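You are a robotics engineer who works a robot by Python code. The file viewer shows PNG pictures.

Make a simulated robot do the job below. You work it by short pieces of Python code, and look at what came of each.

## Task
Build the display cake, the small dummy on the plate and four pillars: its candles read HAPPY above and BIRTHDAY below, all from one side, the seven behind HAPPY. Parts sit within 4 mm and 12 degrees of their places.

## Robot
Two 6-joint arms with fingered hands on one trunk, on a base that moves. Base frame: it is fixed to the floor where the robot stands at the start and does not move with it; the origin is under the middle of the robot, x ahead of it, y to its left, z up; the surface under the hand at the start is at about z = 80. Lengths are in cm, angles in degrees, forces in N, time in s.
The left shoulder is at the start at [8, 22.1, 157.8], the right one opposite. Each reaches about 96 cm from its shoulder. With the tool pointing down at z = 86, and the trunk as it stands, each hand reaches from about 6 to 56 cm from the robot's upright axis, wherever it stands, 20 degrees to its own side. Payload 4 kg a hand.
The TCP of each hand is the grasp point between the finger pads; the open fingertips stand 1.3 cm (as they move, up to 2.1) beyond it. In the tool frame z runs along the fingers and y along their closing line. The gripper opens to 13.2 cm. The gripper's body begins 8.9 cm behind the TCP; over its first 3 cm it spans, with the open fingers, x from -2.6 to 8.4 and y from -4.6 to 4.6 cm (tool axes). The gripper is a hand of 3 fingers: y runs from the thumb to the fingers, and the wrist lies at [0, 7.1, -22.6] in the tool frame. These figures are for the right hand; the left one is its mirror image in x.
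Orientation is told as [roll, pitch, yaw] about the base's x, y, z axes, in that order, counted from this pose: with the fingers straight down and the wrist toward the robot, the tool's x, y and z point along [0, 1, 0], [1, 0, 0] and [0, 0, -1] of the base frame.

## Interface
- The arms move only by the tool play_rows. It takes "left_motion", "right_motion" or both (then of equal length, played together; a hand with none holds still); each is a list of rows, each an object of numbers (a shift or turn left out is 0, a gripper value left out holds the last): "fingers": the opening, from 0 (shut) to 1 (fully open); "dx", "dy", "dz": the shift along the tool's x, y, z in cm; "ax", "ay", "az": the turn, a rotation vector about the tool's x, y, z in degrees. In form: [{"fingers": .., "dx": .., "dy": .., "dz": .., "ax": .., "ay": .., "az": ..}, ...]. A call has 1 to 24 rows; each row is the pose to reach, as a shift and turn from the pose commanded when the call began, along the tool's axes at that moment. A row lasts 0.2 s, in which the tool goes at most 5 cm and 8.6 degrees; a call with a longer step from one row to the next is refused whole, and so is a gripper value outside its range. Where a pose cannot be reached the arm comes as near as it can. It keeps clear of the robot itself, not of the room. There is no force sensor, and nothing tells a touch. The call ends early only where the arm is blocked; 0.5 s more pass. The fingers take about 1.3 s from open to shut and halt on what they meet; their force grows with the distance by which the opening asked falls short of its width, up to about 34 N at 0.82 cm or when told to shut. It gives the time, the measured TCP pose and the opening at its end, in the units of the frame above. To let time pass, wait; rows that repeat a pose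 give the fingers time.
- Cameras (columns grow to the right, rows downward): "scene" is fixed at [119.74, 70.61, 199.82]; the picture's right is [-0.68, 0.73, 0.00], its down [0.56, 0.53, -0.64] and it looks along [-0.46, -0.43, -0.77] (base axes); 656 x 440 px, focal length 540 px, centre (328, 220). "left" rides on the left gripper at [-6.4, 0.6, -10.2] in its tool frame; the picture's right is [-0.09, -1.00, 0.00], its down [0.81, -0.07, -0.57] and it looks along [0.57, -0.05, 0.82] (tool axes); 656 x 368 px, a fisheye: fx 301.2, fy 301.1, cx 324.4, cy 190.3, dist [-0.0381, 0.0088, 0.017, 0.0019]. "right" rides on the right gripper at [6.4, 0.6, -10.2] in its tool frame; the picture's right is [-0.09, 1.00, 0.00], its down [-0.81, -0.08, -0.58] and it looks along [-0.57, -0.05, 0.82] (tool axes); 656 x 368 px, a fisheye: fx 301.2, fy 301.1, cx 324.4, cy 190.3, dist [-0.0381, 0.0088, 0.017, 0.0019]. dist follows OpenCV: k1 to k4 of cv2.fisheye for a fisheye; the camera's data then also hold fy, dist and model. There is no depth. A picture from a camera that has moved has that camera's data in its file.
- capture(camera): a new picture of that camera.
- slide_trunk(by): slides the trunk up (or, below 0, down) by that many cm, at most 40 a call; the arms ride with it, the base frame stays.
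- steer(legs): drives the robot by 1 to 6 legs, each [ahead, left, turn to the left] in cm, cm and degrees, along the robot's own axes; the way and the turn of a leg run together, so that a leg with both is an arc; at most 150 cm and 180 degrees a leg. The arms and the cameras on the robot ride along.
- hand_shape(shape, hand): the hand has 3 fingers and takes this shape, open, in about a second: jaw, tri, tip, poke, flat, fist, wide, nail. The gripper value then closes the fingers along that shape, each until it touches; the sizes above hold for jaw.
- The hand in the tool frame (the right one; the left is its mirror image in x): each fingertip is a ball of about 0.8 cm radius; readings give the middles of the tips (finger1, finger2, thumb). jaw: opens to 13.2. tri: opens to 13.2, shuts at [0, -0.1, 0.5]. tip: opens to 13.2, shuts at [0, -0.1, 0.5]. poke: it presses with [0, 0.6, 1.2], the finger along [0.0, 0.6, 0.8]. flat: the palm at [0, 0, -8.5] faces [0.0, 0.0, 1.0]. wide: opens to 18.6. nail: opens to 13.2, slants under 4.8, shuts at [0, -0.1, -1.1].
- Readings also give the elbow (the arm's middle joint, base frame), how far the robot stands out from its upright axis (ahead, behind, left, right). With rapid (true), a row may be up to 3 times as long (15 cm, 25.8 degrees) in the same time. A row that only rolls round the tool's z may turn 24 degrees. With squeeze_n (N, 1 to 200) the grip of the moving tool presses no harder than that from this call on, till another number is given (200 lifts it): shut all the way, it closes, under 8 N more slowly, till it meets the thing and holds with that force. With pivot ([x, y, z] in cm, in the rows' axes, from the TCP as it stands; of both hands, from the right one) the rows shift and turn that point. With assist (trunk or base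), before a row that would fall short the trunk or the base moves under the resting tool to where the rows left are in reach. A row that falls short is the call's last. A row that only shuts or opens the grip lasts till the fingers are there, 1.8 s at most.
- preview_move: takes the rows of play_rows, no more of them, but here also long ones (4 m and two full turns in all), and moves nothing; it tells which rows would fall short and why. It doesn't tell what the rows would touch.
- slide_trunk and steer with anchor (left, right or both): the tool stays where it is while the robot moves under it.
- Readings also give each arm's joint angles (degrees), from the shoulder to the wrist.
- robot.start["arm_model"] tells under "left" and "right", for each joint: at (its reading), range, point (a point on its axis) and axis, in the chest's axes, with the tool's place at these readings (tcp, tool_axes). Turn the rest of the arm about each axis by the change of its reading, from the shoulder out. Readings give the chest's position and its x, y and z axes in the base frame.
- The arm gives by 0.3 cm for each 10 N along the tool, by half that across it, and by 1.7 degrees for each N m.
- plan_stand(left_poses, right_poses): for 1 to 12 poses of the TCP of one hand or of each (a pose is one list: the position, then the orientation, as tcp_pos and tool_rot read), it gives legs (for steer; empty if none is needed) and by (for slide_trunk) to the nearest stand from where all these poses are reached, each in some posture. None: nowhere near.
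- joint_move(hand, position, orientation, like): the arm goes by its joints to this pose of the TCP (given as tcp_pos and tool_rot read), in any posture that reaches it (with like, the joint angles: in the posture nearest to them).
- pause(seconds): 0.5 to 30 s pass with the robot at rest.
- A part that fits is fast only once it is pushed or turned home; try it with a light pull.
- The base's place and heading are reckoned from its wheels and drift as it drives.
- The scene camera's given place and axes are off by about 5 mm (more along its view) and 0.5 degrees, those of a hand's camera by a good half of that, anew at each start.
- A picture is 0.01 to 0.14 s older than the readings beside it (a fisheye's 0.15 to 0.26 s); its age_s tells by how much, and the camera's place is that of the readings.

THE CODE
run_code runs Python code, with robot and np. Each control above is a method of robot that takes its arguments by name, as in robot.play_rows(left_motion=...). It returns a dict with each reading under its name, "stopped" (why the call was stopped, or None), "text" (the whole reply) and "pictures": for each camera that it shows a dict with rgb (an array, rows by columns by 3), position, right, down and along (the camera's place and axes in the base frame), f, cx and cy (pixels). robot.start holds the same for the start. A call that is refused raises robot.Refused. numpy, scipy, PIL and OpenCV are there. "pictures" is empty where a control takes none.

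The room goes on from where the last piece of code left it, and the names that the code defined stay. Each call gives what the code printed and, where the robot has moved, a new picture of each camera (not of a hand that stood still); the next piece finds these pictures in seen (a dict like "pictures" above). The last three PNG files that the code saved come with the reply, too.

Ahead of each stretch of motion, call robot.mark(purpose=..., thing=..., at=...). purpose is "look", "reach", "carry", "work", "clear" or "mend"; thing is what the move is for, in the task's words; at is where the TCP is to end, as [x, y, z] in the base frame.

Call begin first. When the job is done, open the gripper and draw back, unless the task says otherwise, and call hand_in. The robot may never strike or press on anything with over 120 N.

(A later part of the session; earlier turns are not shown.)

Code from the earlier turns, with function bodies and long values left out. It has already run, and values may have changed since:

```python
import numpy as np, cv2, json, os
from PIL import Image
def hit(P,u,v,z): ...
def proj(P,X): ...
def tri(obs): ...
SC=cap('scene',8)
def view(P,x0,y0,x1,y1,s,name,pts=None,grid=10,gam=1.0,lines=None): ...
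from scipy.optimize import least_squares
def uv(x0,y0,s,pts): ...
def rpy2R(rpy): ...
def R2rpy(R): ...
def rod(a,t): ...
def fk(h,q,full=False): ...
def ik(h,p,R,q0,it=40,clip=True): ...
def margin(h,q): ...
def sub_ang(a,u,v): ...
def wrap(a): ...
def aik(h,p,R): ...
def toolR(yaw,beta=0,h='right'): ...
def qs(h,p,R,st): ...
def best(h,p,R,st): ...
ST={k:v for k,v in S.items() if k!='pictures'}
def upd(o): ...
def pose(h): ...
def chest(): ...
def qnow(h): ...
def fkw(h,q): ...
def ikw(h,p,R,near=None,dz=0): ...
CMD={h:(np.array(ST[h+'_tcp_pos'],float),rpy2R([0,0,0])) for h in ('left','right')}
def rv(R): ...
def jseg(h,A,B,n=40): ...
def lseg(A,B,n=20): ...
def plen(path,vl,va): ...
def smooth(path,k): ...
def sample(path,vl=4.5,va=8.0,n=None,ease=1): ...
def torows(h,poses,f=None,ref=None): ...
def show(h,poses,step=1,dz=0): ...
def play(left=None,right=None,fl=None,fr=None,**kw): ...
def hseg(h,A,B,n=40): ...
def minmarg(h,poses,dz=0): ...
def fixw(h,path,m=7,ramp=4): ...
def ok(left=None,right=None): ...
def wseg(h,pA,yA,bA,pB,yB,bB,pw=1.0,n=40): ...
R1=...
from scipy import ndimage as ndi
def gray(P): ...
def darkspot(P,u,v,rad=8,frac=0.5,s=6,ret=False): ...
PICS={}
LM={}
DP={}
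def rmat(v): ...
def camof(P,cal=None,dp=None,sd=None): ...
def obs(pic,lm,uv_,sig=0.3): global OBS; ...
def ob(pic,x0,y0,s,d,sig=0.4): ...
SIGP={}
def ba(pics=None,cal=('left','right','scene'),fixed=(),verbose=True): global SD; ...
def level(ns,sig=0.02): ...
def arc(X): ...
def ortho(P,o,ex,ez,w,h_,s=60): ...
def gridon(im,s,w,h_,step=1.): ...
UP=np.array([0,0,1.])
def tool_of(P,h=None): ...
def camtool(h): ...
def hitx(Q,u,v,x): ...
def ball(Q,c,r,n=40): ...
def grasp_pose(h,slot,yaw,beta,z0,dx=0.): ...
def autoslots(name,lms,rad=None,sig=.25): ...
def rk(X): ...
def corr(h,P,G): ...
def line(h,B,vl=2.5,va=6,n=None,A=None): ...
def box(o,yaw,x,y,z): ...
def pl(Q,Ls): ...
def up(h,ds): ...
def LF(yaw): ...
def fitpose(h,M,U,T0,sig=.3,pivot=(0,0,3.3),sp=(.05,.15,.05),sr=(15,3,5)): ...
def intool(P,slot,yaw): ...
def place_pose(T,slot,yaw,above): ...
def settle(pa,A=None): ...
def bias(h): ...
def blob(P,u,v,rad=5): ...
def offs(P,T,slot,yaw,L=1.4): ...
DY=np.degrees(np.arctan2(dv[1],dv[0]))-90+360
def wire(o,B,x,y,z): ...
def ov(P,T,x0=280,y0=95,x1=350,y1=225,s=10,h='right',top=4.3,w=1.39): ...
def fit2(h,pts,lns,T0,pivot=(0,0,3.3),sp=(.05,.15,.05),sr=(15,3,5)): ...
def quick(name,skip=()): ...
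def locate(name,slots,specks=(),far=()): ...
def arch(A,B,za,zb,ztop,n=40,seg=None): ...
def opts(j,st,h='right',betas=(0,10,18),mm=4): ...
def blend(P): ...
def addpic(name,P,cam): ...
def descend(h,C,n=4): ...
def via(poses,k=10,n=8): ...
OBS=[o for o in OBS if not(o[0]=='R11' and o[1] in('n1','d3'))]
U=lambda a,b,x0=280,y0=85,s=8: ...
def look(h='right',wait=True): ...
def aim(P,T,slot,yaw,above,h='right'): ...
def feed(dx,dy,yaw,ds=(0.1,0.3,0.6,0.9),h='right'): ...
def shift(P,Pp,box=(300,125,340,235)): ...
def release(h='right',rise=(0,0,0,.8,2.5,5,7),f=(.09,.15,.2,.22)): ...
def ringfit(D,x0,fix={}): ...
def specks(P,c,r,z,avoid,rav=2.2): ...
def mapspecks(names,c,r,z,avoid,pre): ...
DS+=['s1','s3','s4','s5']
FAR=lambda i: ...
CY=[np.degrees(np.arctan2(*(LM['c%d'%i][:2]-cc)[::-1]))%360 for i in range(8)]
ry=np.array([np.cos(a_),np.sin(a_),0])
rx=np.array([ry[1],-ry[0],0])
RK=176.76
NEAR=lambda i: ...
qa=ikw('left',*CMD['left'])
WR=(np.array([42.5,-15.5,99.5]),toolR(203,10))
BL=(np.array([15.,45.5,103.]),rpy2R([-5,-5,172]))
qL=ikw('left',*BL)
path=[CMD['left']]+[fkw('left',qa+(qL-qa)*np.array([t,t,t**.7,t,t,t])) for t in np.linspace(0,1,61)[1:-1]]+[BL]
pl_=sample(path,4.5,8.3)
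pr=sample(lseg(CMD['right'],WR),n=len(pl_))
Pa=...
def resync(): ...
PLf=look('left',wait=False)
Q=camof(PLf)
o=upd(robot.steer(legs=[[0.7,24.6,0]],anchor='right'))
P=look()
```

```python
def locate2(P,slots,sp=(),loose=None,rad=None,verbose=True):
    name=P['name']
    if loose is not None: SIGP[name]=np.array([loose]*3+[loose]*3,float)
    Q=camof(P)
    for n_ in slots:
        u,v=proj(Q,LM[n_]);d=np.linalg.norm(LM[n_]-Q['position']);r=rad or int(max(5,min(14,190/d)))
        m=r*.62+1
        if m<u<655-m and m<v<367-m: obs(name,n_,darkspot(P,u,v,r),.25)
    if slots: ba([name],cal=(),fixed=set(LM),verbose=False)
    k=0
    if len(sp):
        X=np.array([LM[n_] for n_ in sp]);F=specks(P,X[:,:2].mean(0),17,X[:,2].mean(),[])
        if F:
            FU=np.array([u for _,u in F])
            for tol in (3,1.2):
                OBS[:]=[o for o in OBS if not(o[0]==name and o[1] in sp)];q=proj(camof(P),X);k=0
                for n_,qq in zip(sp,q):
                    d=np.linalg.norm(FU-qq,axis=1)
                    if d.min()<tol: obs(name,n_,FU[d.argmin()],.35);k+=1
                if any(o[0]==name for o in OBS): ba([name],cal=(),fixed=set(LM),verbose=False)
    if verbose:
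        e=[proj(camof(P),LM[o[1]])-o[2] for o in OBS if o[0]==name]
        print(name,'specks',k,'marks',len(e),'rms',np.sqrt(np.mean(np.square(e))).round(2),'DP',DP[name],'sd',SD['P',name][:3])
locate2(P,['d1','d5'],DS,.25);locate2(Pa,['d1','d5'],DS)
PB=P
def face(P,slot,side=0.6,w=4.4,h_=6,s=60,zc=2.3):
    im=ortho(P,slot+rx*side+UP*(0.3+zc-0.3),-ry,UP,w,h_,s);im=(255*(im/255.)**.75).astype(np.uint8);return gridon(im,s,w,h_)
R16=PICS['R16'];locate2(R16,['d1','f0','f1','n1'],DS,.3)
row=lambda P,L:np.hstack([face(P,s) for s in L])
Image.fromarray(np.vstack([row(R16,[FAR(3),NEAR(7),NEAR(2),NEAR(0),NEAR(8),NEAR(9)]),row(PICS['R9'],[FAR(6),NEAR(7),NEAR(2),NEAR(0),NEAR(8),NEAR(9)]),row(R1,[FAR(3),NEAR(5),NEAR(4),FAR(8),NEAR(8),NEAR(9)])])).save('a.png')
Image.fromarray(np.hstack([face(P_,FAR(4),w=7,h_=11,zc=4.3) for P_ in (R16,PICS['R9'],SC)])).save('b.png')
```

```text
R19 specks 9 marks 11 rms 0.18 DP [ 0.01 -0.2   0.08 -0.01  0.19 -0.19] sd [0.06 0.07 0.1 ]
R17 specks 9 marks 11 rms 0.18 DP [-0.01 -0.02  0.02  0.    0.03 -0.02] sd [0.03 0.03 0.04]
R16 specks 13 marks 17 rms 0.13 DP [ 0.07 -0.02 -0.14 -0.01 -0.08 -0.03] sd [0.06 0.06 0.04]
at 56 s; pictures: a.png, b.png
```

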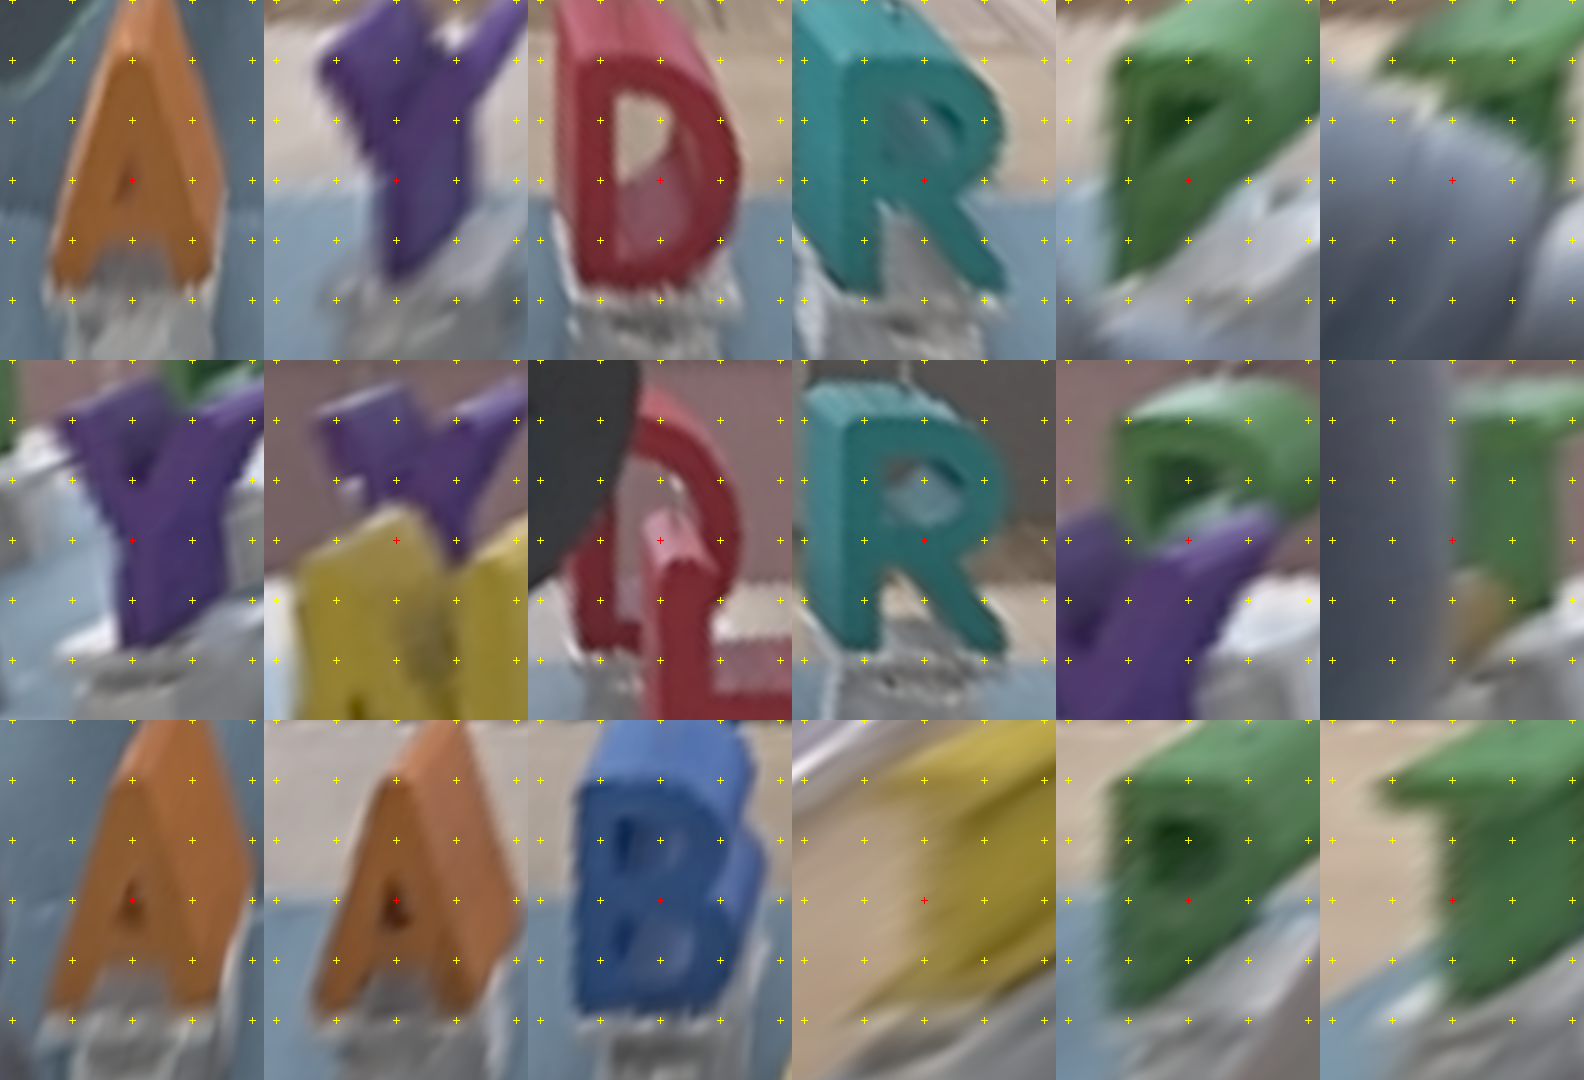

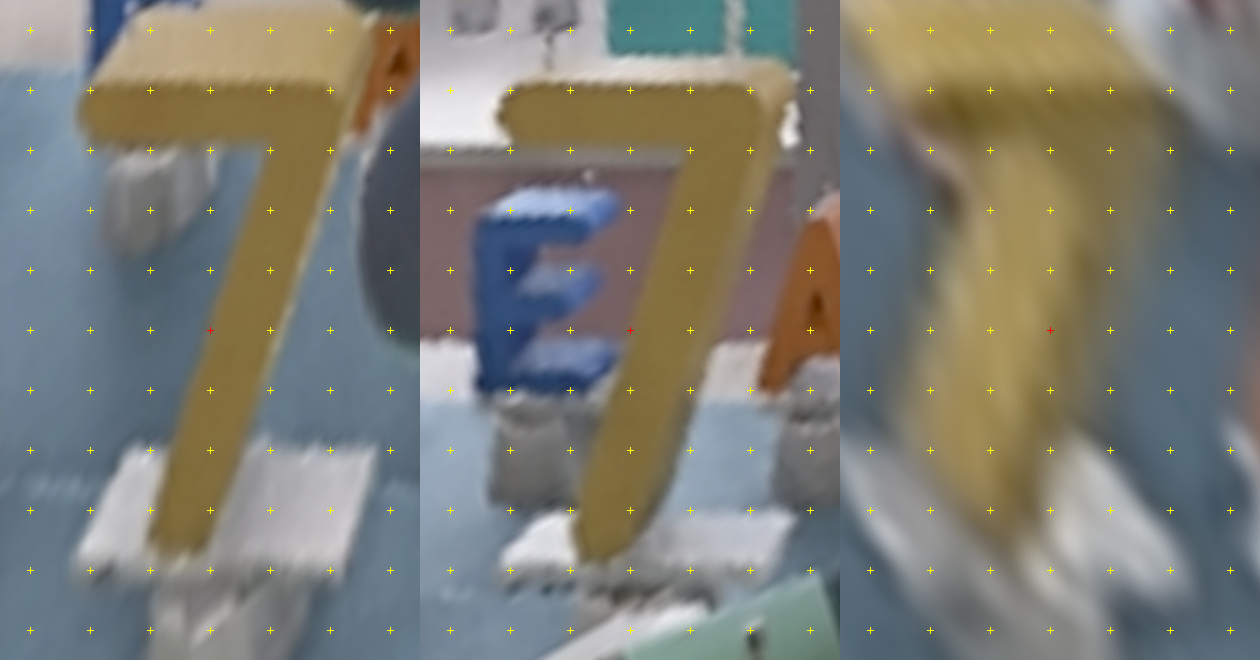

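```python
def bi(P): return tool_of(P)[0]-P['cmd'][0],tool_of(P)[1]@P['cmd'][1].T
LAST=PB
def tocmd(G,P=None):
    b,Rb=bi(P or LAST);return G[0]-b,Rb.T@G[1]
def gp(slot,yaw,beta,hh,dx=0.,h='right'): return grasp_pose(h,slot,yaw,beta,hh-0.3,dx)
def trunk(by,**kw):
    z0={h:pose(h)[0] for h in CMD};o=upd(robot.slide_trunk(by=by,**kw))
    for h in CMD:
        if kw.get('anchor') not in (h,'both'): CMD[h]=(CMD[h][0]+UP*by,CMD[h][1])
        print(h,pose(h)[0],'err',pose(h)[0]-CMD[h][0],qnow(h).round(0))
    print('chest',ST['chest position'])
G=gp(FAR(3),RK,3,1.55);print(G[0],bi(PB))
Hh=tocmd((G[0]+UP*13,G[1]));pa=line('right',Hh,3,7.5)
print(minmarg('right',[(G[0],G[1]),(G[0]+UP*6,G[1]),gp(LM['d1'],DY,3,1.55),gp(LM['d1']+UP*3.5,DY,3,1.55)],dz=-7))
if ok(right=pa):
    play(right=pa);trunk(-7)
    P=look();locate2(P,['d1','d5','d4','d3'][:0],(),.2) if 0 else None
    Q=camof(P);view(P,270,10,370,170,7,'a.png',gam=.8,lines=pl(Q,wire(FAR(3),LF(RK),(-1.39,1.39),(-.62,.62),(0,4.35))))
```

```text
[ 40.9  -14.99  86.17] (array([ 0.09, -0.12, -0.02]), array([[ 1.,  0.,  0.],
       [-0.,  1.,  0.],
       [-0., -0.,  1.]]))
(np.float64(15.4), 3)
right 5 rows (np.float64(22.9), 0) every row is in reach
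right t 56.9 at [ 40.71 -14.66  99.25] [-3.2, 0.2, 176.8] err [-0.1   0.2   0.06] [ 0.17 -0.   -0.16] gap 2.88 q [ 54.  -1. 100.  33. -75. 129.] chest [3.51, 37.0, 157.86]
left [18.43 82.34 96.33] err [-0.05 -0.03 -0.01] [  86.  -24.  128.   36. -100.   91.]
right [ 40.61 -14.69  92.19] err [-0.2   0.17  0.  ] [ 54.  -1. 100.  33. -76. 128.]
chest [3.48, 36.9, 150.8]
at 59 s; pictures: scene, right, left, a.png
```

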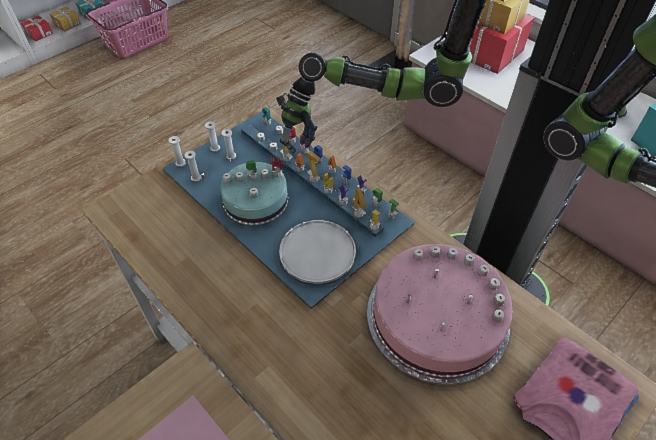

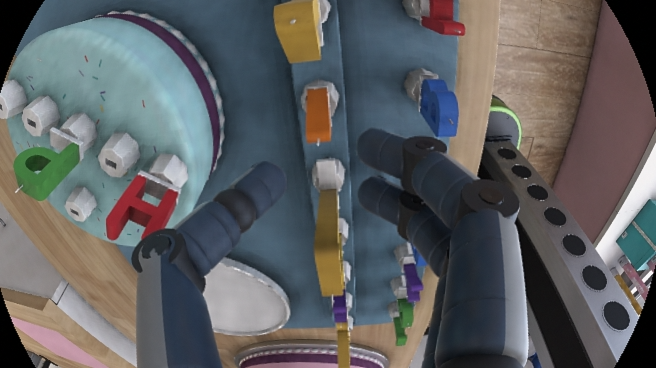

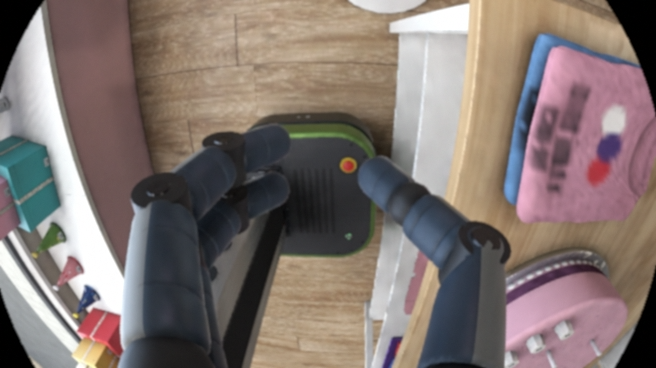

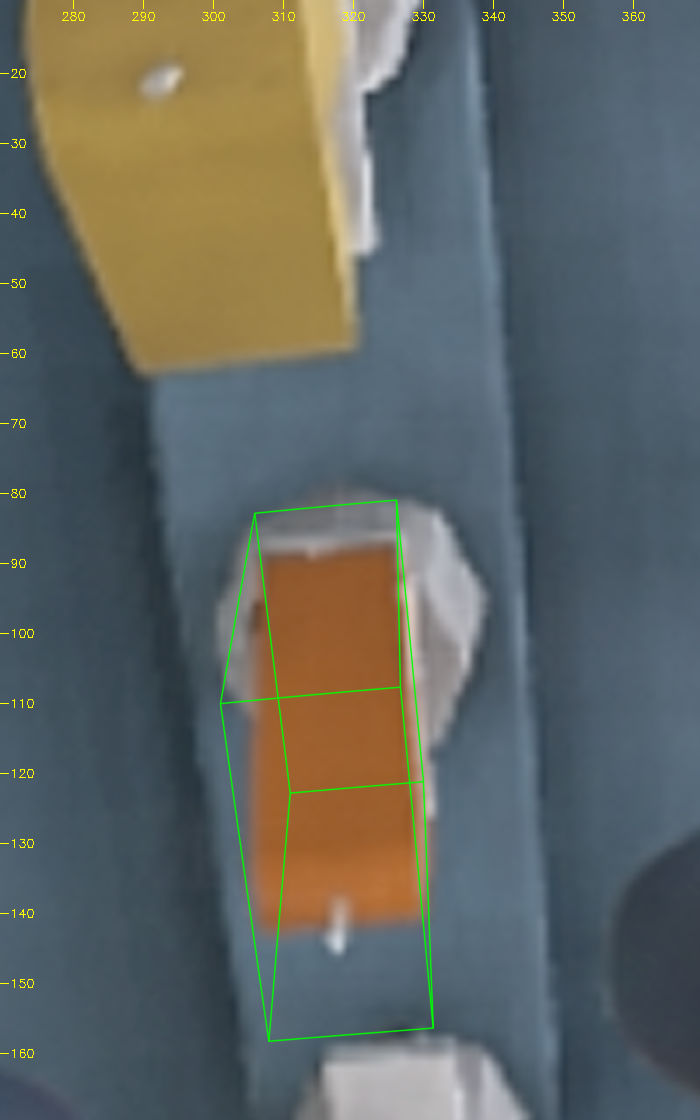

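```python
locate2(P,['d1','d5','d3'],DS,.2);LAST=P
def meas(P,slot,yaw,F,x0,y0,s):
    Q=camof(P);B=LF(yaw);out={}
    for n_,(p,z) in F.items(): out[n_]=B.T@(hit(Q,*U(*p,x0,y0,s),slot[2]+z)-slot);print(n_,out[n_])
    return out
E=meas(P,FAR(3),RK,dict(a=((260,557),.55),b=((398,543),.55),c=((259,929),4.2),d=((422,916),4.2),w=((337,945),5.0)),270,10,7)
ey=np.mean([E[k][1] for k in 'abcd']);ex=np.mean([E['a'][0]-1.38,E['b'][0]-1.38,E['c'][0]+.31,E['d'][0]+.31]);print(ex,ey)
def grab(G,P=None,f0=.22,h='right'):
    C=tocmd(G,P);pa=descend(h,C)[:5]
    play(**{h:pa+[C,C],'f'+h[0]:[f0,f0,f0-.02,f0-.04,f0-.06,f0-.07,0]})
    print(ST[h+'_fingertips'])
if abs(ex)<.2 and abs(ey)<.2:
    sl=FAR(3)+LF(RK)@[ex*.5,ey,0];G=gp(sl,RK,3,1.55)
    grab(G)
    PG=look(wait=False);view(PG,280,85,360,245,7,'b.png',gam=.8)
```

```text
R20 specks 6 marks 9 rms 0.15 DP [ 0.   -0.19  0.02 -0.08  0.01 -0.13] sd [0.04 0.04 0.06]
a [1.37 0.59 0.55]
b [ 1.38 -0.59  0.55]
c [-0.3   0.62  4.2 ]
d [-0.3  -0.59  4.2 ]
w [-0.04 -0.    5.  ]
0.0010233958865993181 0.009219471241487476
right t 61.9 at [ 40.88 -14.78  86.23] [-3.2, 0.2, 176.9] err [-0.06  0.15  0.  ] [ 0.28 -0.24 -0.03] gap 0.96 q [ 53.  -0.  89.  35. -67. 123.] chest [3.47, 36.91, 150.8]
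[[1.16, 1.17, 0.53], [-1.25, 1.2, 0.49], [0.0, -1.35, 0.32]]
at 62 s; pictures: scene, right, b.png
```

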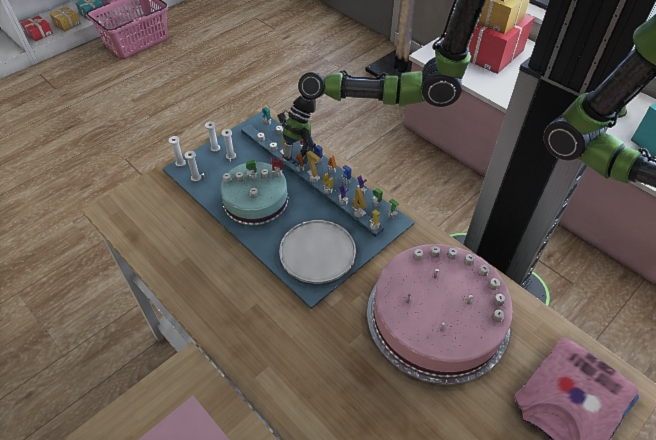

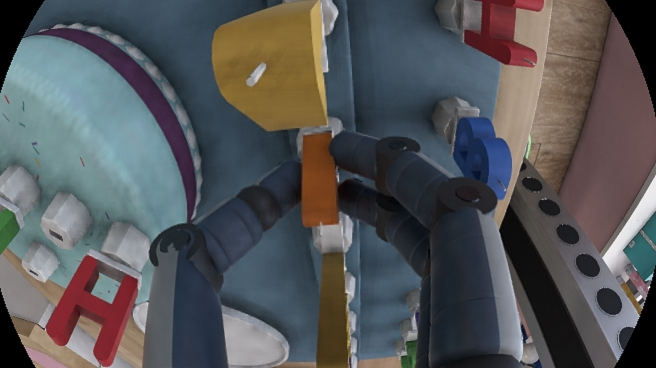

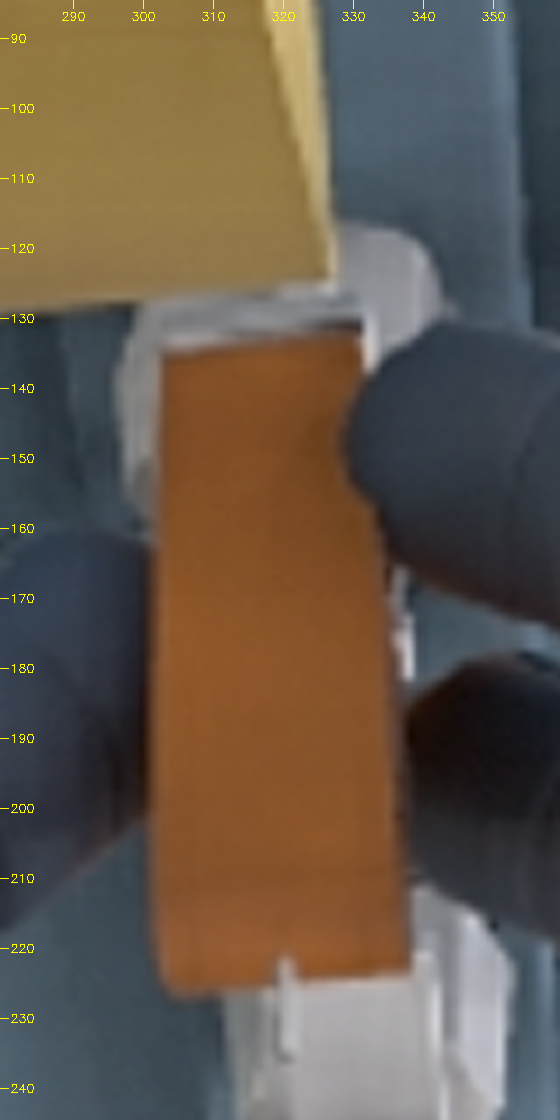

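```python
def nominal(G,slot,yaw): return G[1].T@(np.array(slot)-G[0]),G[1].T@LF(yaw)
TN=nominal(G,sl,RK);print(TN[0])
def carry(T,slot,yaw,above,za,ztop,zb=1.5,h='right',vias=(),vl=3.5,lift=(0.5,1.4),P=None,go=True):
    A=CMD[h];Hh=tocmd(place_pose(T,slot,yaw,above),P);A1=(A[0]+UP*lift[-1],A[1])
    pa=up(h,lift)+sample(arch(A1,Hh,za-lift[-1],zb,ztop),vl,8)
    if not go: show(h,pa);return pa
    if ok(**{h:pa}): return play(**{h:pa})
    show(h,pa)
robot.mark(purpose='carry',thing='candle A',at=[53.3,-16.4,91.6])
pa=carry(TN,LM['d1'],DY,4.0,8.5,99.3,2.5,go=False)
```

```text
[ 0.08 -0.05  1.98]
0 [ 40.94 -14.93  86.73] [ -3.  -0. 177.] (array([ 53.,   0.,  89.,  34., -67., 124.]), np.float64(47.9))
1 [ 40.94 -14.93  87.63] [ -3.  -0. 177.] (array([ 53.,  -0.,  91.,  34., -68., 125.]), np.float64(46.7))
2 [ 40.94 -14.93  89.34] [ -3.  -0. 177.] (array([ 53.,  -0.,  94.,  33., -71., 126.]), np.float64(44.3))
3 [ 40.95 -14.93  92.77] [ -3.  -0. 177.] (array([ 53.,  -0., 100.,  32., -76., 130.]), np.float64(39.5))
4 [ 41.41 -14.98  96.15] [ -3.  -0. 179.] (array([ 52.,   1., 104.,  32., -81., 131.]), np.float64(33.9))
5 [ 42.88 -15.15  98.93] [  -3.   -0. -174.] (array([ 51.,   5., 105.,  34., -87., 129.]), np.float64(27.5))
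6 [ 44.64 -15.35  99.3 ] [  -3.   -0. -167.] (array([ 50.,   8., 101.,  36., -91., 124.]), np.float64(24.1))
7 [ 46.41 -15.55  99.3 ] [  -3.   -0. -159.] (array([ 49.,  11.,  97.,  38., -94., 118.]), np.float64(21.1))
8 [ 48.17 -15.76  99.3 ] [  -3.   -0. -151.] (array([ 47.,  15.,  92.,  40., -97., 113.]), np.float64(18.2))
9 [ 49.93 -15.96  99.3 ] [  -3.   -0. -143.] (array([  46.,   18.,   87.,   40., -100.,  107.]), np.float64(15.3))
10 [ 51.69 -16.16  99.06] [  -3.   -0. -135.] (array([  45.,   22.,   81.,   41., -102.,  101.]), np.float64(12.8))
11 [ 53.26 -16.34  97.33] [  -3.   -0. -128.] (array([  43.,   25.,   73.,   40., -102.,   93.]), np.float64(12.7))
12 [ 53.34 -16.35  95.62] [  -3.   -0. -128.] (array([  43.,   26.,   70.,   40., -100.,   91.]), np.float64(14.7))
at 62 s; pictures: none, as the robot has not moved
```

```python
def samp(img,pts): return np.stack([ndi.map_coordinates(img[...,i],[pts[...,1],pts[...,0]],order=3,mode='nearest') for i in range(img.shape[2])],-1)
def edgefit(P,T0,side,ylines,pv,t=.6,h='right',extra=(),iters=(7,3.5,2,1.5),sp=(.06,.15,.06),sr=(12,3,5),init=None,name='a.png',box=(280,95,360,250),s=7):
    "side: (x,h,sign of y) profile points; ylines: (x,h,+1 if the letter lies below the edge in the picture)"
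    Q=camtool(h);pv=np.array(pv,float);f=P['f32']
    def T(x):
        B=T0[1]@rmat(np.radians(x[3:6]));return T0[0]+T0[1]@(pv+x[:3])-B@pv,B
    x=np.zeros(6+len(ylines))
    if init is not None: x[:6]=init
    o,B=T(x);c=proj(Q,o+np.array([[a,0,b] for a,b,_ in side])@B.T);col=np.median(samp(f,c),0);col=col-col.mean();col/=np.linalg.norm(col)
    C=(f@col)[...,None];C=ndi.gaussian_filter(C,(.4,.4,0))
    M=[(a,sg*t,b) for a,b,sg in side];grp=[-1]*len(side)
    for i,(a,b,sg) in enumerate(ylines):
        for y in np.linspace(-.42,.42,6): M.append((a,y,b));grp.append(i)
    M=np.array(M);grp=np.array(grp)
    for r in iters:
        o,B=T(x);u=proj(Q,o+M@B.T);dy=proj(Q,o+(M+[0,.01,0])@B.T)-u;dy/=np.linalg.norm(dy,axis=1)[:,None]
        N=np.zeros_like(u)   # outward
        for j in range(len(M)):
            if grp[j]<0: N[j]=dy[j]*np.sign(M[j,1])
            else:
                n=np.array([-dy[j,1],dy[j,0]]);n*=np.sign(n[1]);N[j]=-n*ylines[grp[j]][2];u[j]+=N[j]*x[6+grp[j]]
        d=np.arange(-r-1,r+1.01,.125);pr=samp(C,u[:,None]+d[None,:,None]*N[:,None])[...,0]
        g=-(pr[:,8:]-pr[:,:-8]);dd=d[4:-4];j=(g*np.exp(-(dd/(2*r))**2)).argmax(1);gm=g[np.arange(len(M)),j]
        E_=u+dd[j][:,None]*N;good=(gm>0.25*np.median(gm))&(np.abs(dd[j])<r)
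        def res(x):
            o,B=T(x);q=proj(Q,o+M@B.T);return ((E_-q)*N).sum(1)-np.where(grp>=0,x[6+np.maximum(grp,0)],0)
        def F(x):
            o,B=T(x);ex=[(proj(Q,o+B@np.array(m,float))-u_)/[su,sv] for m,u_,su,sv in extra]
            return np.r_[(res(x)/np.where(grp>=0,.2,.3))[good],x[:3]/sp,x[3:6]/sr,x[6:]/.7,np.ravel(ex)]
        S_=least_squares(F,x,loss='soft_l1',f_scale=1.5);x=S_.x
    cov=np.linalg.inv(S_.jac.T@S_.jac);e=res(x)
    tip=lambda x:(lambda o,B:T0[1].T@(o+B@[0,0,-1.4]))(*T(x));J=np.array([(tip(x+1e-4*np.eye(len(x))[i])-tip(x))/1e-4 for i in range(len(x))]).T
    print('fit',x,'tip sd',np.sqrt(np.diag(J@cov@J.T)),'used',good.sum(),'/',len(M),'side res',e[grp<0].round(1))
    o,B=T(x);L=[[o+B@[a,-t,b],o+B@[a,t,b]] for a,b,_ in ylines]
    if name:
        im=view(P,*box,s,None,gam=.8,pts=E_[good],lines=pl(Q,L)+[proj(Q,o+M[j]@B.T)+np.array([[0,-1.5],[0,1.5]]) for j in np.where(grp<0)[0]])
        Image.fromarray(np.hstack([im,view(P,*box,s,None,gam=.8)])).save(name)
    return T(x)
def leg(a,b,ts,sg): return [(a[0]+(b[0]-a[0])*t,a[1]+(b[1]-a[1])*t,sg) for t in ts]
SHAPE={'A':(leg((1.38,.75),(.33,4.1),(0,.1,.2,.3,.45,.6,.75,.9,1),1)+leg((1.38,.75),(.33,4.1),(.42,.5,.6,.7,.8,.9,1),-1)+[(0,4.35,1),(0,4.35,-1)],[(1.36,.55,1),(-.3,4.2,-1)])}
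if ok(right=pa):
    play(right=pa);P=look();locate2(P,['d5','f0','f1','n1'],DS,.2);LAST=P
    TA=edgefit(P,TN,*SHAPE['A'],(0,0,1.55));offs(P,TA,LM['d1'],DY)
```

```text
right 13 rows (np.float64(12.7), 11) every row is in reach
right t 65.7 at [ 53.12 -16.22  95.7 ] [-2.8, -0.1, -128.0] err [-0.22  0.13  0.08] [-0.11 -0.12 -0.05] gap 0.95 q [  44.   24.   72.   40. -101.   91.] chest [3.52, 36.86, 150.79]
R22 specks 18 marks 22 rms 0.11 DP [ 0.04 -0.18 -0.05 -0.03 -0.02 -0.11] sd [0.03 0.03 0.02]
fit [ 0.13 -0.07  0.18  1.98  0.63  2.71  0.44  0.38] tip sd [0.07 0.03 0.04] used 30 / 30 side res [-0.1 -0.  -0.1 -0.1  0.3  0.1  0.3  0.   0.1 -0.1  0.  -0.1  0.3  0.4  0.1  0.4  0.3 -0.1]
base [ 0.08 -0.    4.17] tip [0.07 0.04 2.77] turn [1.91 0.37 2.72]
at 66 s; pictures: scene, right, a.png
```

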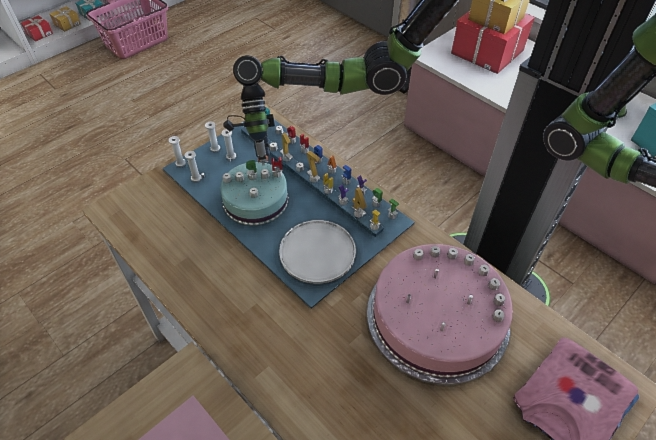

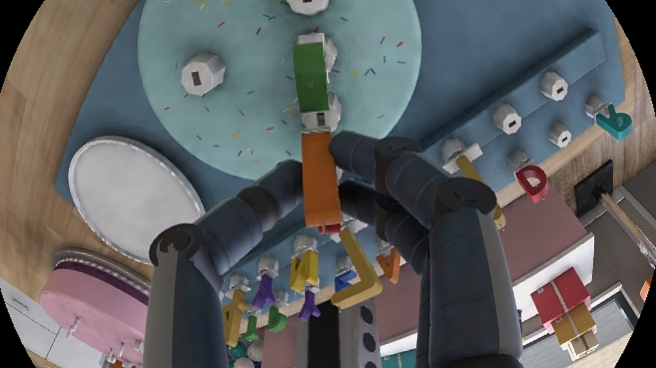

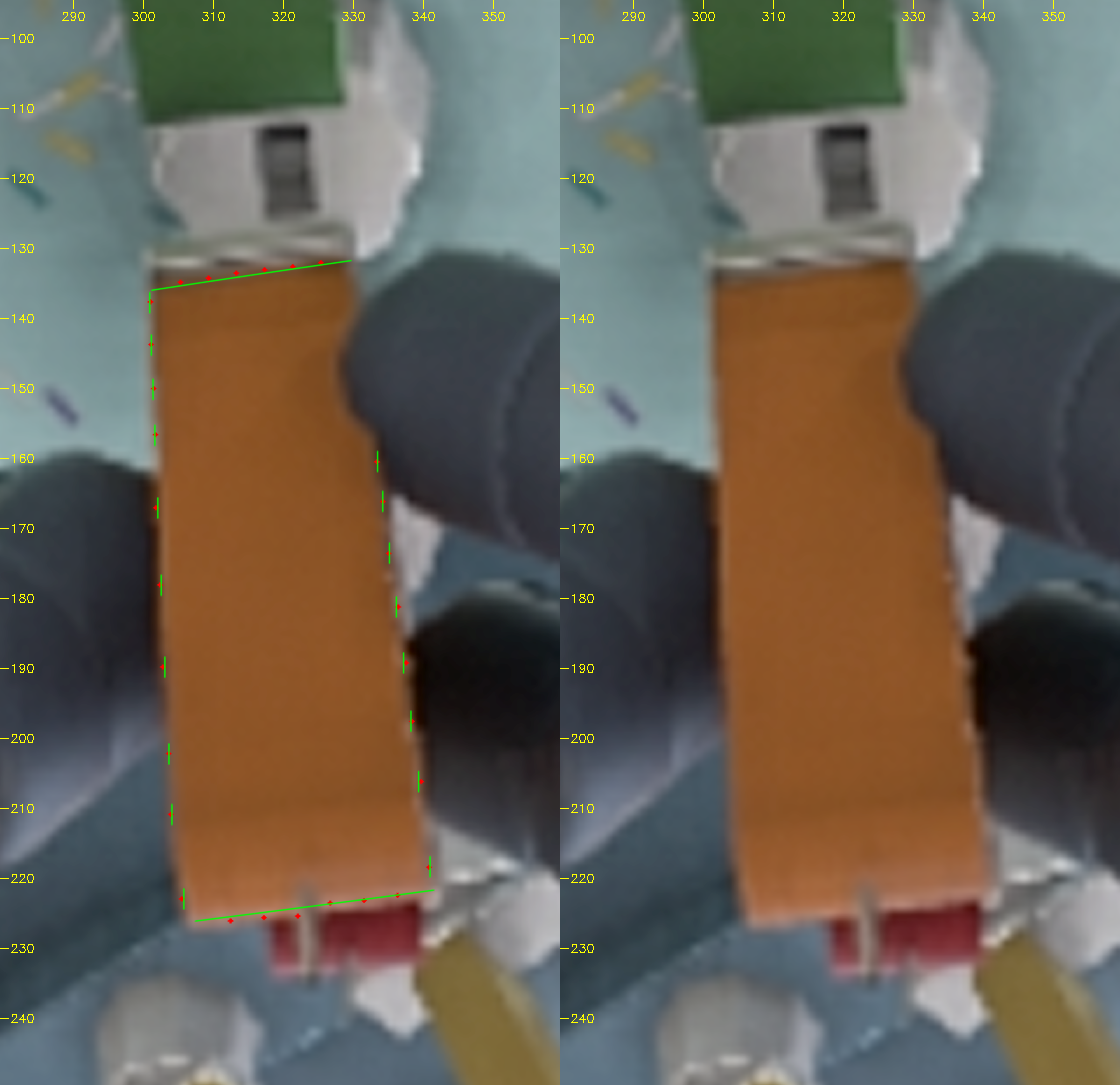

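```python
import inspect
locate2(PG,['d1','d5'],DS,.2);TG=intool(PG,sl,RK);print('grasp',TG[0],'nominal',TN[0])
def edgefit2(P,T0,shape,pv,**kw):
    "thickness left free, so that it does not pull the depth"
    best_=None
    import io,contextlib
    k=dict(kw);k['name']=None;ds=[]
    for t in (.595,.62):
        with contextlib.redirect_stdout(io.StringIO()): T=edgefit(P,T0,*shape,pv,t=t,**k)
        los=camtool(kw.get('h','right'))['position']-T0[0];los/=np.linalg.norm(los)
        ds.append(((T[0]+T[1]@pv)-(T0[0]+T0[1]@pv))@los)
    t=float(np.clip(.595+.025*ds[0]/(ds[0]-ds[1]),.59,.63));print('half thickness',round(t,3),np.round(ds,2))
    return edgefit(P,T0,*shape,pv,t=t,**kw)
TA=edgefit2(P,TG,SHAPE['A'],np.array([0,0,1.55]),sr=(12,3,3))
print(proj(camof(P),LM['d1']));offs(P,TA,LM['d1'],DY)
aim(P,TA,LM['d1'],DY,1.8)
Pp=P;P=look();locate2(P,['d5','f0','f1','n1'],DS,.2);LAST=P;o,M=offs(P,TA,LM['d1'],DY);print(shift(P,Pp,(300,135,340,226)))
```

```text
R21 specks 4 marks 6 rms 0.2 DP [-0.01 -0.11 -0.03  0.02  0.01 -0.12] sd [0.03 0.03 0.04]
grasp [0.18 0.04 1.92] nominal [ 0.08 -0.05  1.98]
half thickness 0.617 [ 0.22 -0.03]
fit [-0.02  0.01  0.01  1.67 -0.77  3.26  0.17  0.3 ] tip sd [0.07 0.04 0.03] used 30 / 30 side res [-0.2 -0.  -0.1 -0.3  0.1  0.1  0.1 -0.1  0.  -0.2 -0.1 -0.2  0.1  0.1  0.1  0.2  0.1 -0.3]
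[320.56 118.77]
base [ 0.06 -0.02  4.04] tip [0.09 0.02 2.64] turn [ 1.47 -1.22  3.26]
move [ 0.03  0.07 -2.24] [-0.4   1.86 -3.26]
right t 67.3 at [ 53.38 -16.26  93.28] [-4.1, -1.4, -131.3] err [ 0.01  0.02 -0.1 ] [ 0.11 -0.16 -0.11] gap 0.95 q [ 43.  25.  68.  39. -96.  92.] chest [3.54, 36.86, 150.79]
R23 specks 22 marks 26 rms 0.12 DP [-0.08 -0.12 -0.01  0.    0.05 -0.09] sd [0.02 0.02 0.02]
base [0.11 0.07 1.71] tip [0.1  0.08 0.31] turn [0.14 0.21 0.01]
[(np.float64(-0.5), np.float64(7.5), 0.91), (np.float64(-1.75), np.float64(1.0), 0.93)]
at 68 s; pictures: scene, right, a.png
```

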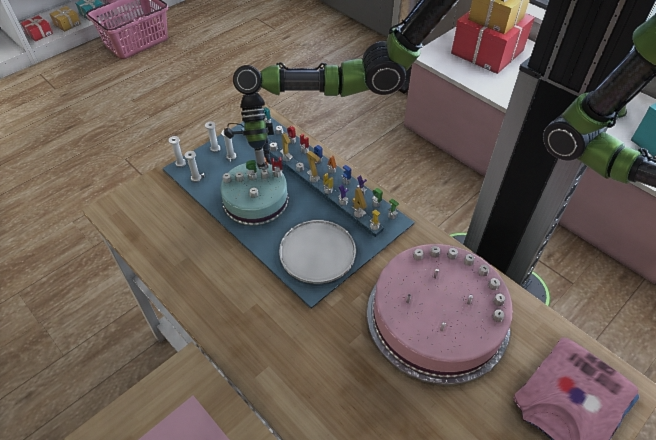

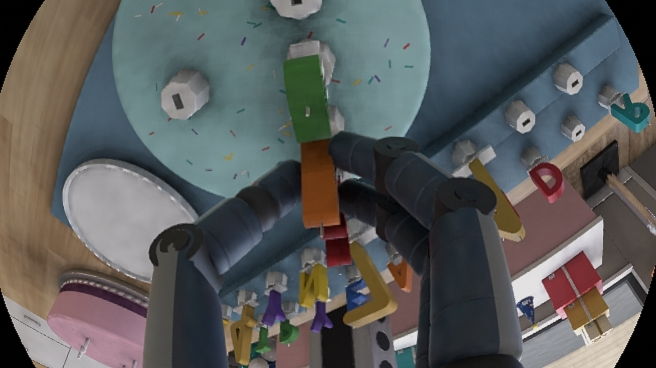

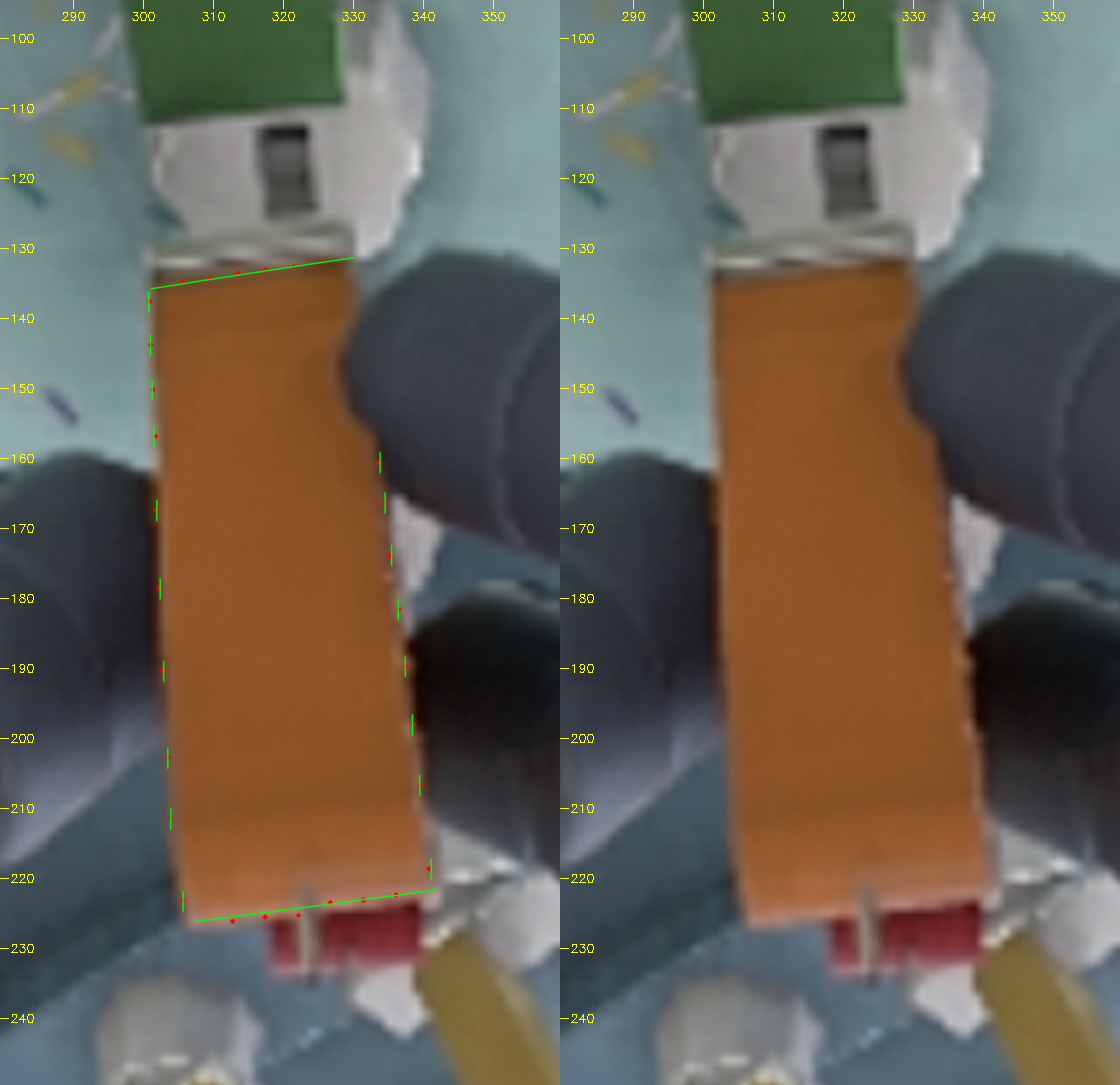

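```python
Pp=P
feed(-0.08,-0.06,DY)
P=look();locate2(P,['d5','f0','f1','n1'],DS,.2);LAST=P;o,M=offs(P,TA,LM['d1'],DY)
def pair(Pp,P,box=(285,100,355,250),s=6,name='a.png'): Image.fromarray(np.hstack([view(Pp,*box,s,None,gam=.8),view(P,*box,s,None,gam=.8)])).save(name)
pair(Pp,P)
```

```text
right t 69.0 at [ 53.11 -16.2   92.5 ] [-4.2, -1.5, -131.2] err [-0.16  0.08  0.02] [ 0.1  -0.01 -0.01] gap 0.95 q [ 43.  25.  66.  39. -96.  92.] chest [3.54, 36.87, 150.79]
R24 specks 20 marks 24 rms 0.14 DP [ 0.02 -0.19  0.01 -0.03  0.02 -0.08] sd [0.02 0.02 0.01]
base [ 0.01 -0.07  0.9 ] tip [ 0.01 -0.06 -0.5 ] turn [0.13 0.19 0.02]
at 70 s; pictures: scene, right, a.png
```

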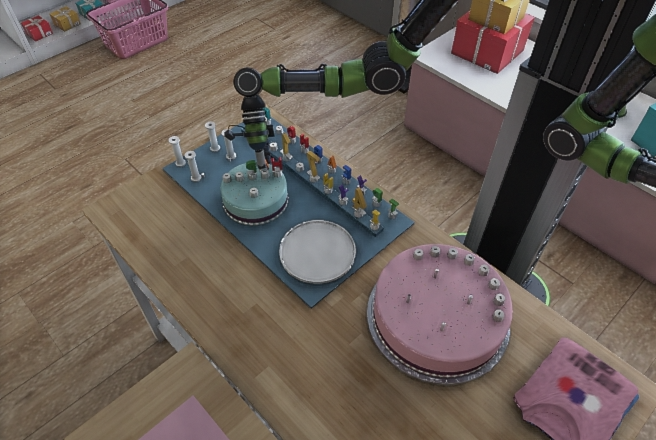

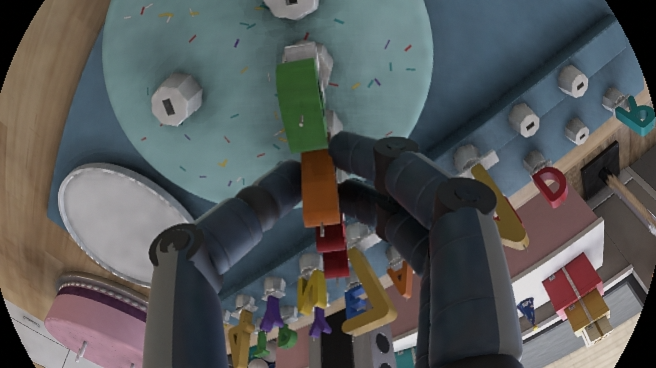

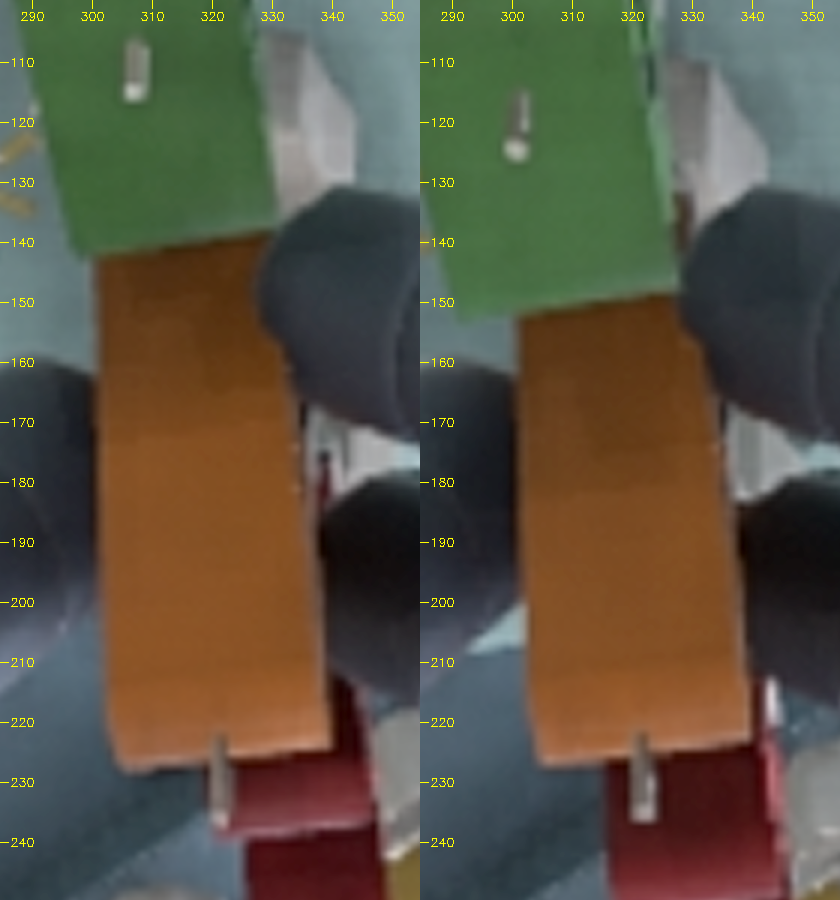

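```python
feed(0,0.02,DY,(.3,.6,.88,.96))
robot.mark(purpose='clear',thing='candle A',at=[float(x) for x in CMD['right'][0]+UP*5])
play(right=up('right',[0,0,0]),fr=[.1,.16,.2])
def feas(h,src,dst,th,hh,betas,dzs,fl=0,hv=5.5,hp=4):
    for dz in dzs:
        s=''
        for b in betas:
            G1=gp(src,RK+fl,b,hh,h=h);G2=gp(dst,th+fl,b,hh,h=h);Qs=[ikw(h,G[0]+UP*d,G[1],dz=dz) for G,d in((G1,0),(G1,hv),(G2,0),(G2,hp))]
            s+=' | b%d '%b+('none' if any(q is None for q in Qs) else 'm%d j3 %d j6 %d>%d'%(min(margin(h,q).min() for q in Qs),min(q[2] for q in Qs),Qs[1][5],Qs[3][5]))
        print(dz,s)
print('p');feas('right',NEAR(8),LM['d3'],DY,3.9,(3,6,9,12),(0,-3,-6))
print('y');feas('right',FAR(6),LM['d4'],DY,3.3,(0,3,6,9),(0,-3,-6,-9))
print('Y');feas('right',NEAR(7),LM['c7'],CY[7],3.3,(0,6,12),(0,-6))
print('A');feas('right',NEAR(5),LM['c6'],CY[6],1.55,(0,6,12),(0,-6))
```

```text
right t 70.6 at [ 53.28 -16.2   91.58] [-4.2, -1.4, -131.3] err [-0.    0.06  0.06] [ 0.17 -0.08 -0.11] gap 0.95 q [ 43.  25.  64.  38. -94.  90.] chest [3.51, 36.87, 150.8]
right t 72.0 at [ 53.26 -16.06  91.57] [-4.0, -1.4, -131.3] err [-0.02  0.2   0.05] [ 0.04 -0.23 -0.11] gap 2.7 q [ 43.  25.  64.  38. -94.  90.] chest [3.54, 36.86, 150.79]
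p
0  | b3 m9 j3 39 j6 162>87 | b6 m13 j3 30 j6 158>88 | b9 none | b12 none
-3  | b3 m7 j3 47 j6 164>91 | b6 m11 j3 41 j6 160>91 | b9 m14 j3 32 j6 157>91 | b12 m13 j3 15 j6 155>91
-6  | b3 m6 j3 53 j6 165>94 | b6 m9 j3 48 j6 162>95 | b9 m10 j3 42 j6 160>95 | b12 m11 j3 33 j6 158>95
y
0  | b0 none | b3 none | b6 none | b9 none
-3  | b0 m13 j3 31 j6 158>85 | b3 none | b6 none | b9 none
-6  | b0 m12 j3 41 j6 159>89 | b3 m13 j3 33 j6 158>89 | b6 m14 j3 18 j6 157>89 | b9 none
-9  | b0 m11 j3 48 j6 160>92 | b3 m11 j3 41 j6 160>92 | b6 m12 j3 33 j6 159>92 | b9 m12 j3 18 j6 159>92
Y
0  | b0 m24 j3 107 j6 145>138 | b6 m25 j3 104 j6 142>139 | b12 m27 j3 101 j6 139>140
-6  | b0 m14 j3 115 j6 149>142 | b6 m16 j3 112 j6 147>144 | b12 m18 j3 109 j6 145>146
A
0  | b0 m7 j3 100 j6 123>164 | b6 m9 j3 98 j6 124>162 | b12 m10 j3 94 j6 125>161
-6  | b0 m5 j3 111 j6 129>166 | b6 m6 j3 109 j6 130>165 | b12 m6 j3 105 j6 131>165
at 72 s; pictures: scene, right
```

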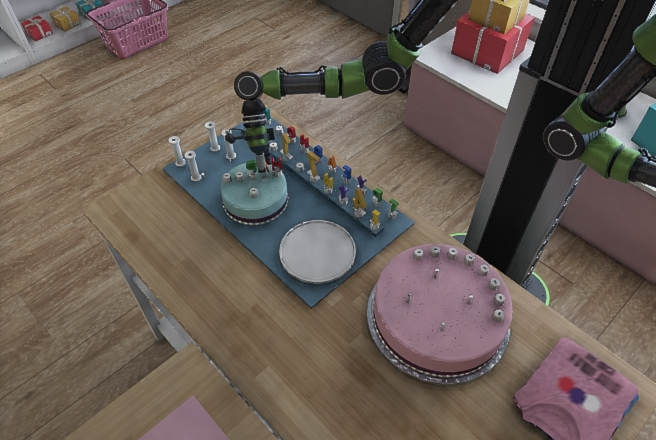

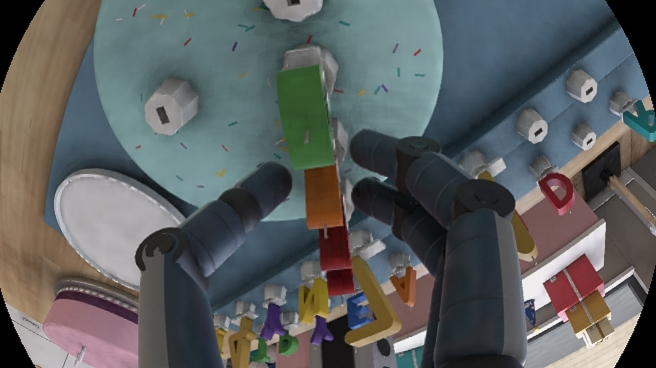

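```python
def goto(G,hv,za,ztop,zb=0,h='right',extra=0,f=None,vl=4.2,go=True,P=None):
    Hh=tocmd((G[0]+UP*(hv+extra),G[1]),P);pa=sample(arch(CMD[h],Hh,za,zb,ztop),vl,8)
    if not go: show(h,pa);return pa
    if ok(**{h:pa}): return play(**{h:pa,'f'+h[0]:f})
    show(h,pa)
def rackview(P,sl,yaw=None,top=4.35,w=1.39,s=7,name='a.png'):
    Q=camof(P);u,v=proj(Q,sl+UP*top*.45);x0=int(u)-50;y0=max(0,int(v)-70);print('view origin',x0,y0,s)
    view(P,x0,y0,x0+100,y0+140,s,name,gam=.8,lines=pl(Q,wire(sl,LF(yaw or RK),(-w,w),(-.62,.62),(0,top))));return x0,y0,s
G=gp(NEAR(8),RK,8,3.9)
robot.mark(purpose='reach',thing='candle P',at=[float(x) for x in G[0]])
if goto(G,5.5,5.5,98,extra=6,f=.2):
    trunk(-6);P=look();VW=rackview(P,NEAR(8))
    Q=camof(P);print([proj(Q,LM['c%d'%i]) for i in range(8)])
```

```text
right 10 rows (np.float64(10.8), 9) right hand would fall short: row 9, 10 (row 9: the arm would meet the robot's body; short by 2.5 cm and 4.0 degrees; no clear posture reaches the last pose from here; it does with the base 0.0 cm ahead and 10.0 to the left; it does with the tool turned by [-10.0, 11.0, 1.0] degrees about the base axes; with assist the robot looks for a place from which the rows are in reach)
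0 [ 53.28 -16.26  93.6 ] [  -4.   -2. -131.] (array([ 43.,  25.,  67.,  38., -96.,  93.]), np.float64(18.6))
1 [ 52.6  -15.28  97.26] [  -4.   -1. -133.] (array([  43.,   23.,   77.,   39., -101.,   99.]), np.float64(14.1))
2 [ 50.27 -11.93  97.94] [  -5.   -1. -140.] (array([  42.,   16.,   89.,   40., -100.,  108.]), np.float64(14.9))
3 [47.89 -8.52 98.  ] [  -5.   -1. -146.] (array([ 41.,   9.,  98.,  39., -98., 115.]), np.float64(17.5))
4 [45.5  -5.11 98.  ] [  -6.   -1. -153.] (array([ 40.,   2., 107.,  38., -94., 123.]), np.float64(20.9))
5 [43.12 -1.7  98.  ] [  -6.   -0. -160.] (array([ 38.,  -6., 114.,  36., -90., 130.]), np.float64(25.2))
6 [40.74  1.71 98.05] [  -7.   -0. -166.] (array([ 36., -13., 121.,  33., -85., 137.]), np.float64(26.1))
7 [38.37  5.12 98.23] [  -7.   -0. -173.] (array([ 32., -20., 127.,  29., -79., 145.]), np.float64(20.0))
8 [35.99  8.52 98.43] [  -8.   -0. -180.] (array([ 27., -27., 132.,  24., -72., 155.]), np.float64(14.9))
9 [34.8  10.23 98.52] [ -8.  -0. 177.] (array([ 23., -31., 134.,  20., -68., 161.]), np.float64(10.8))
at 72 s; pictures: scene
```

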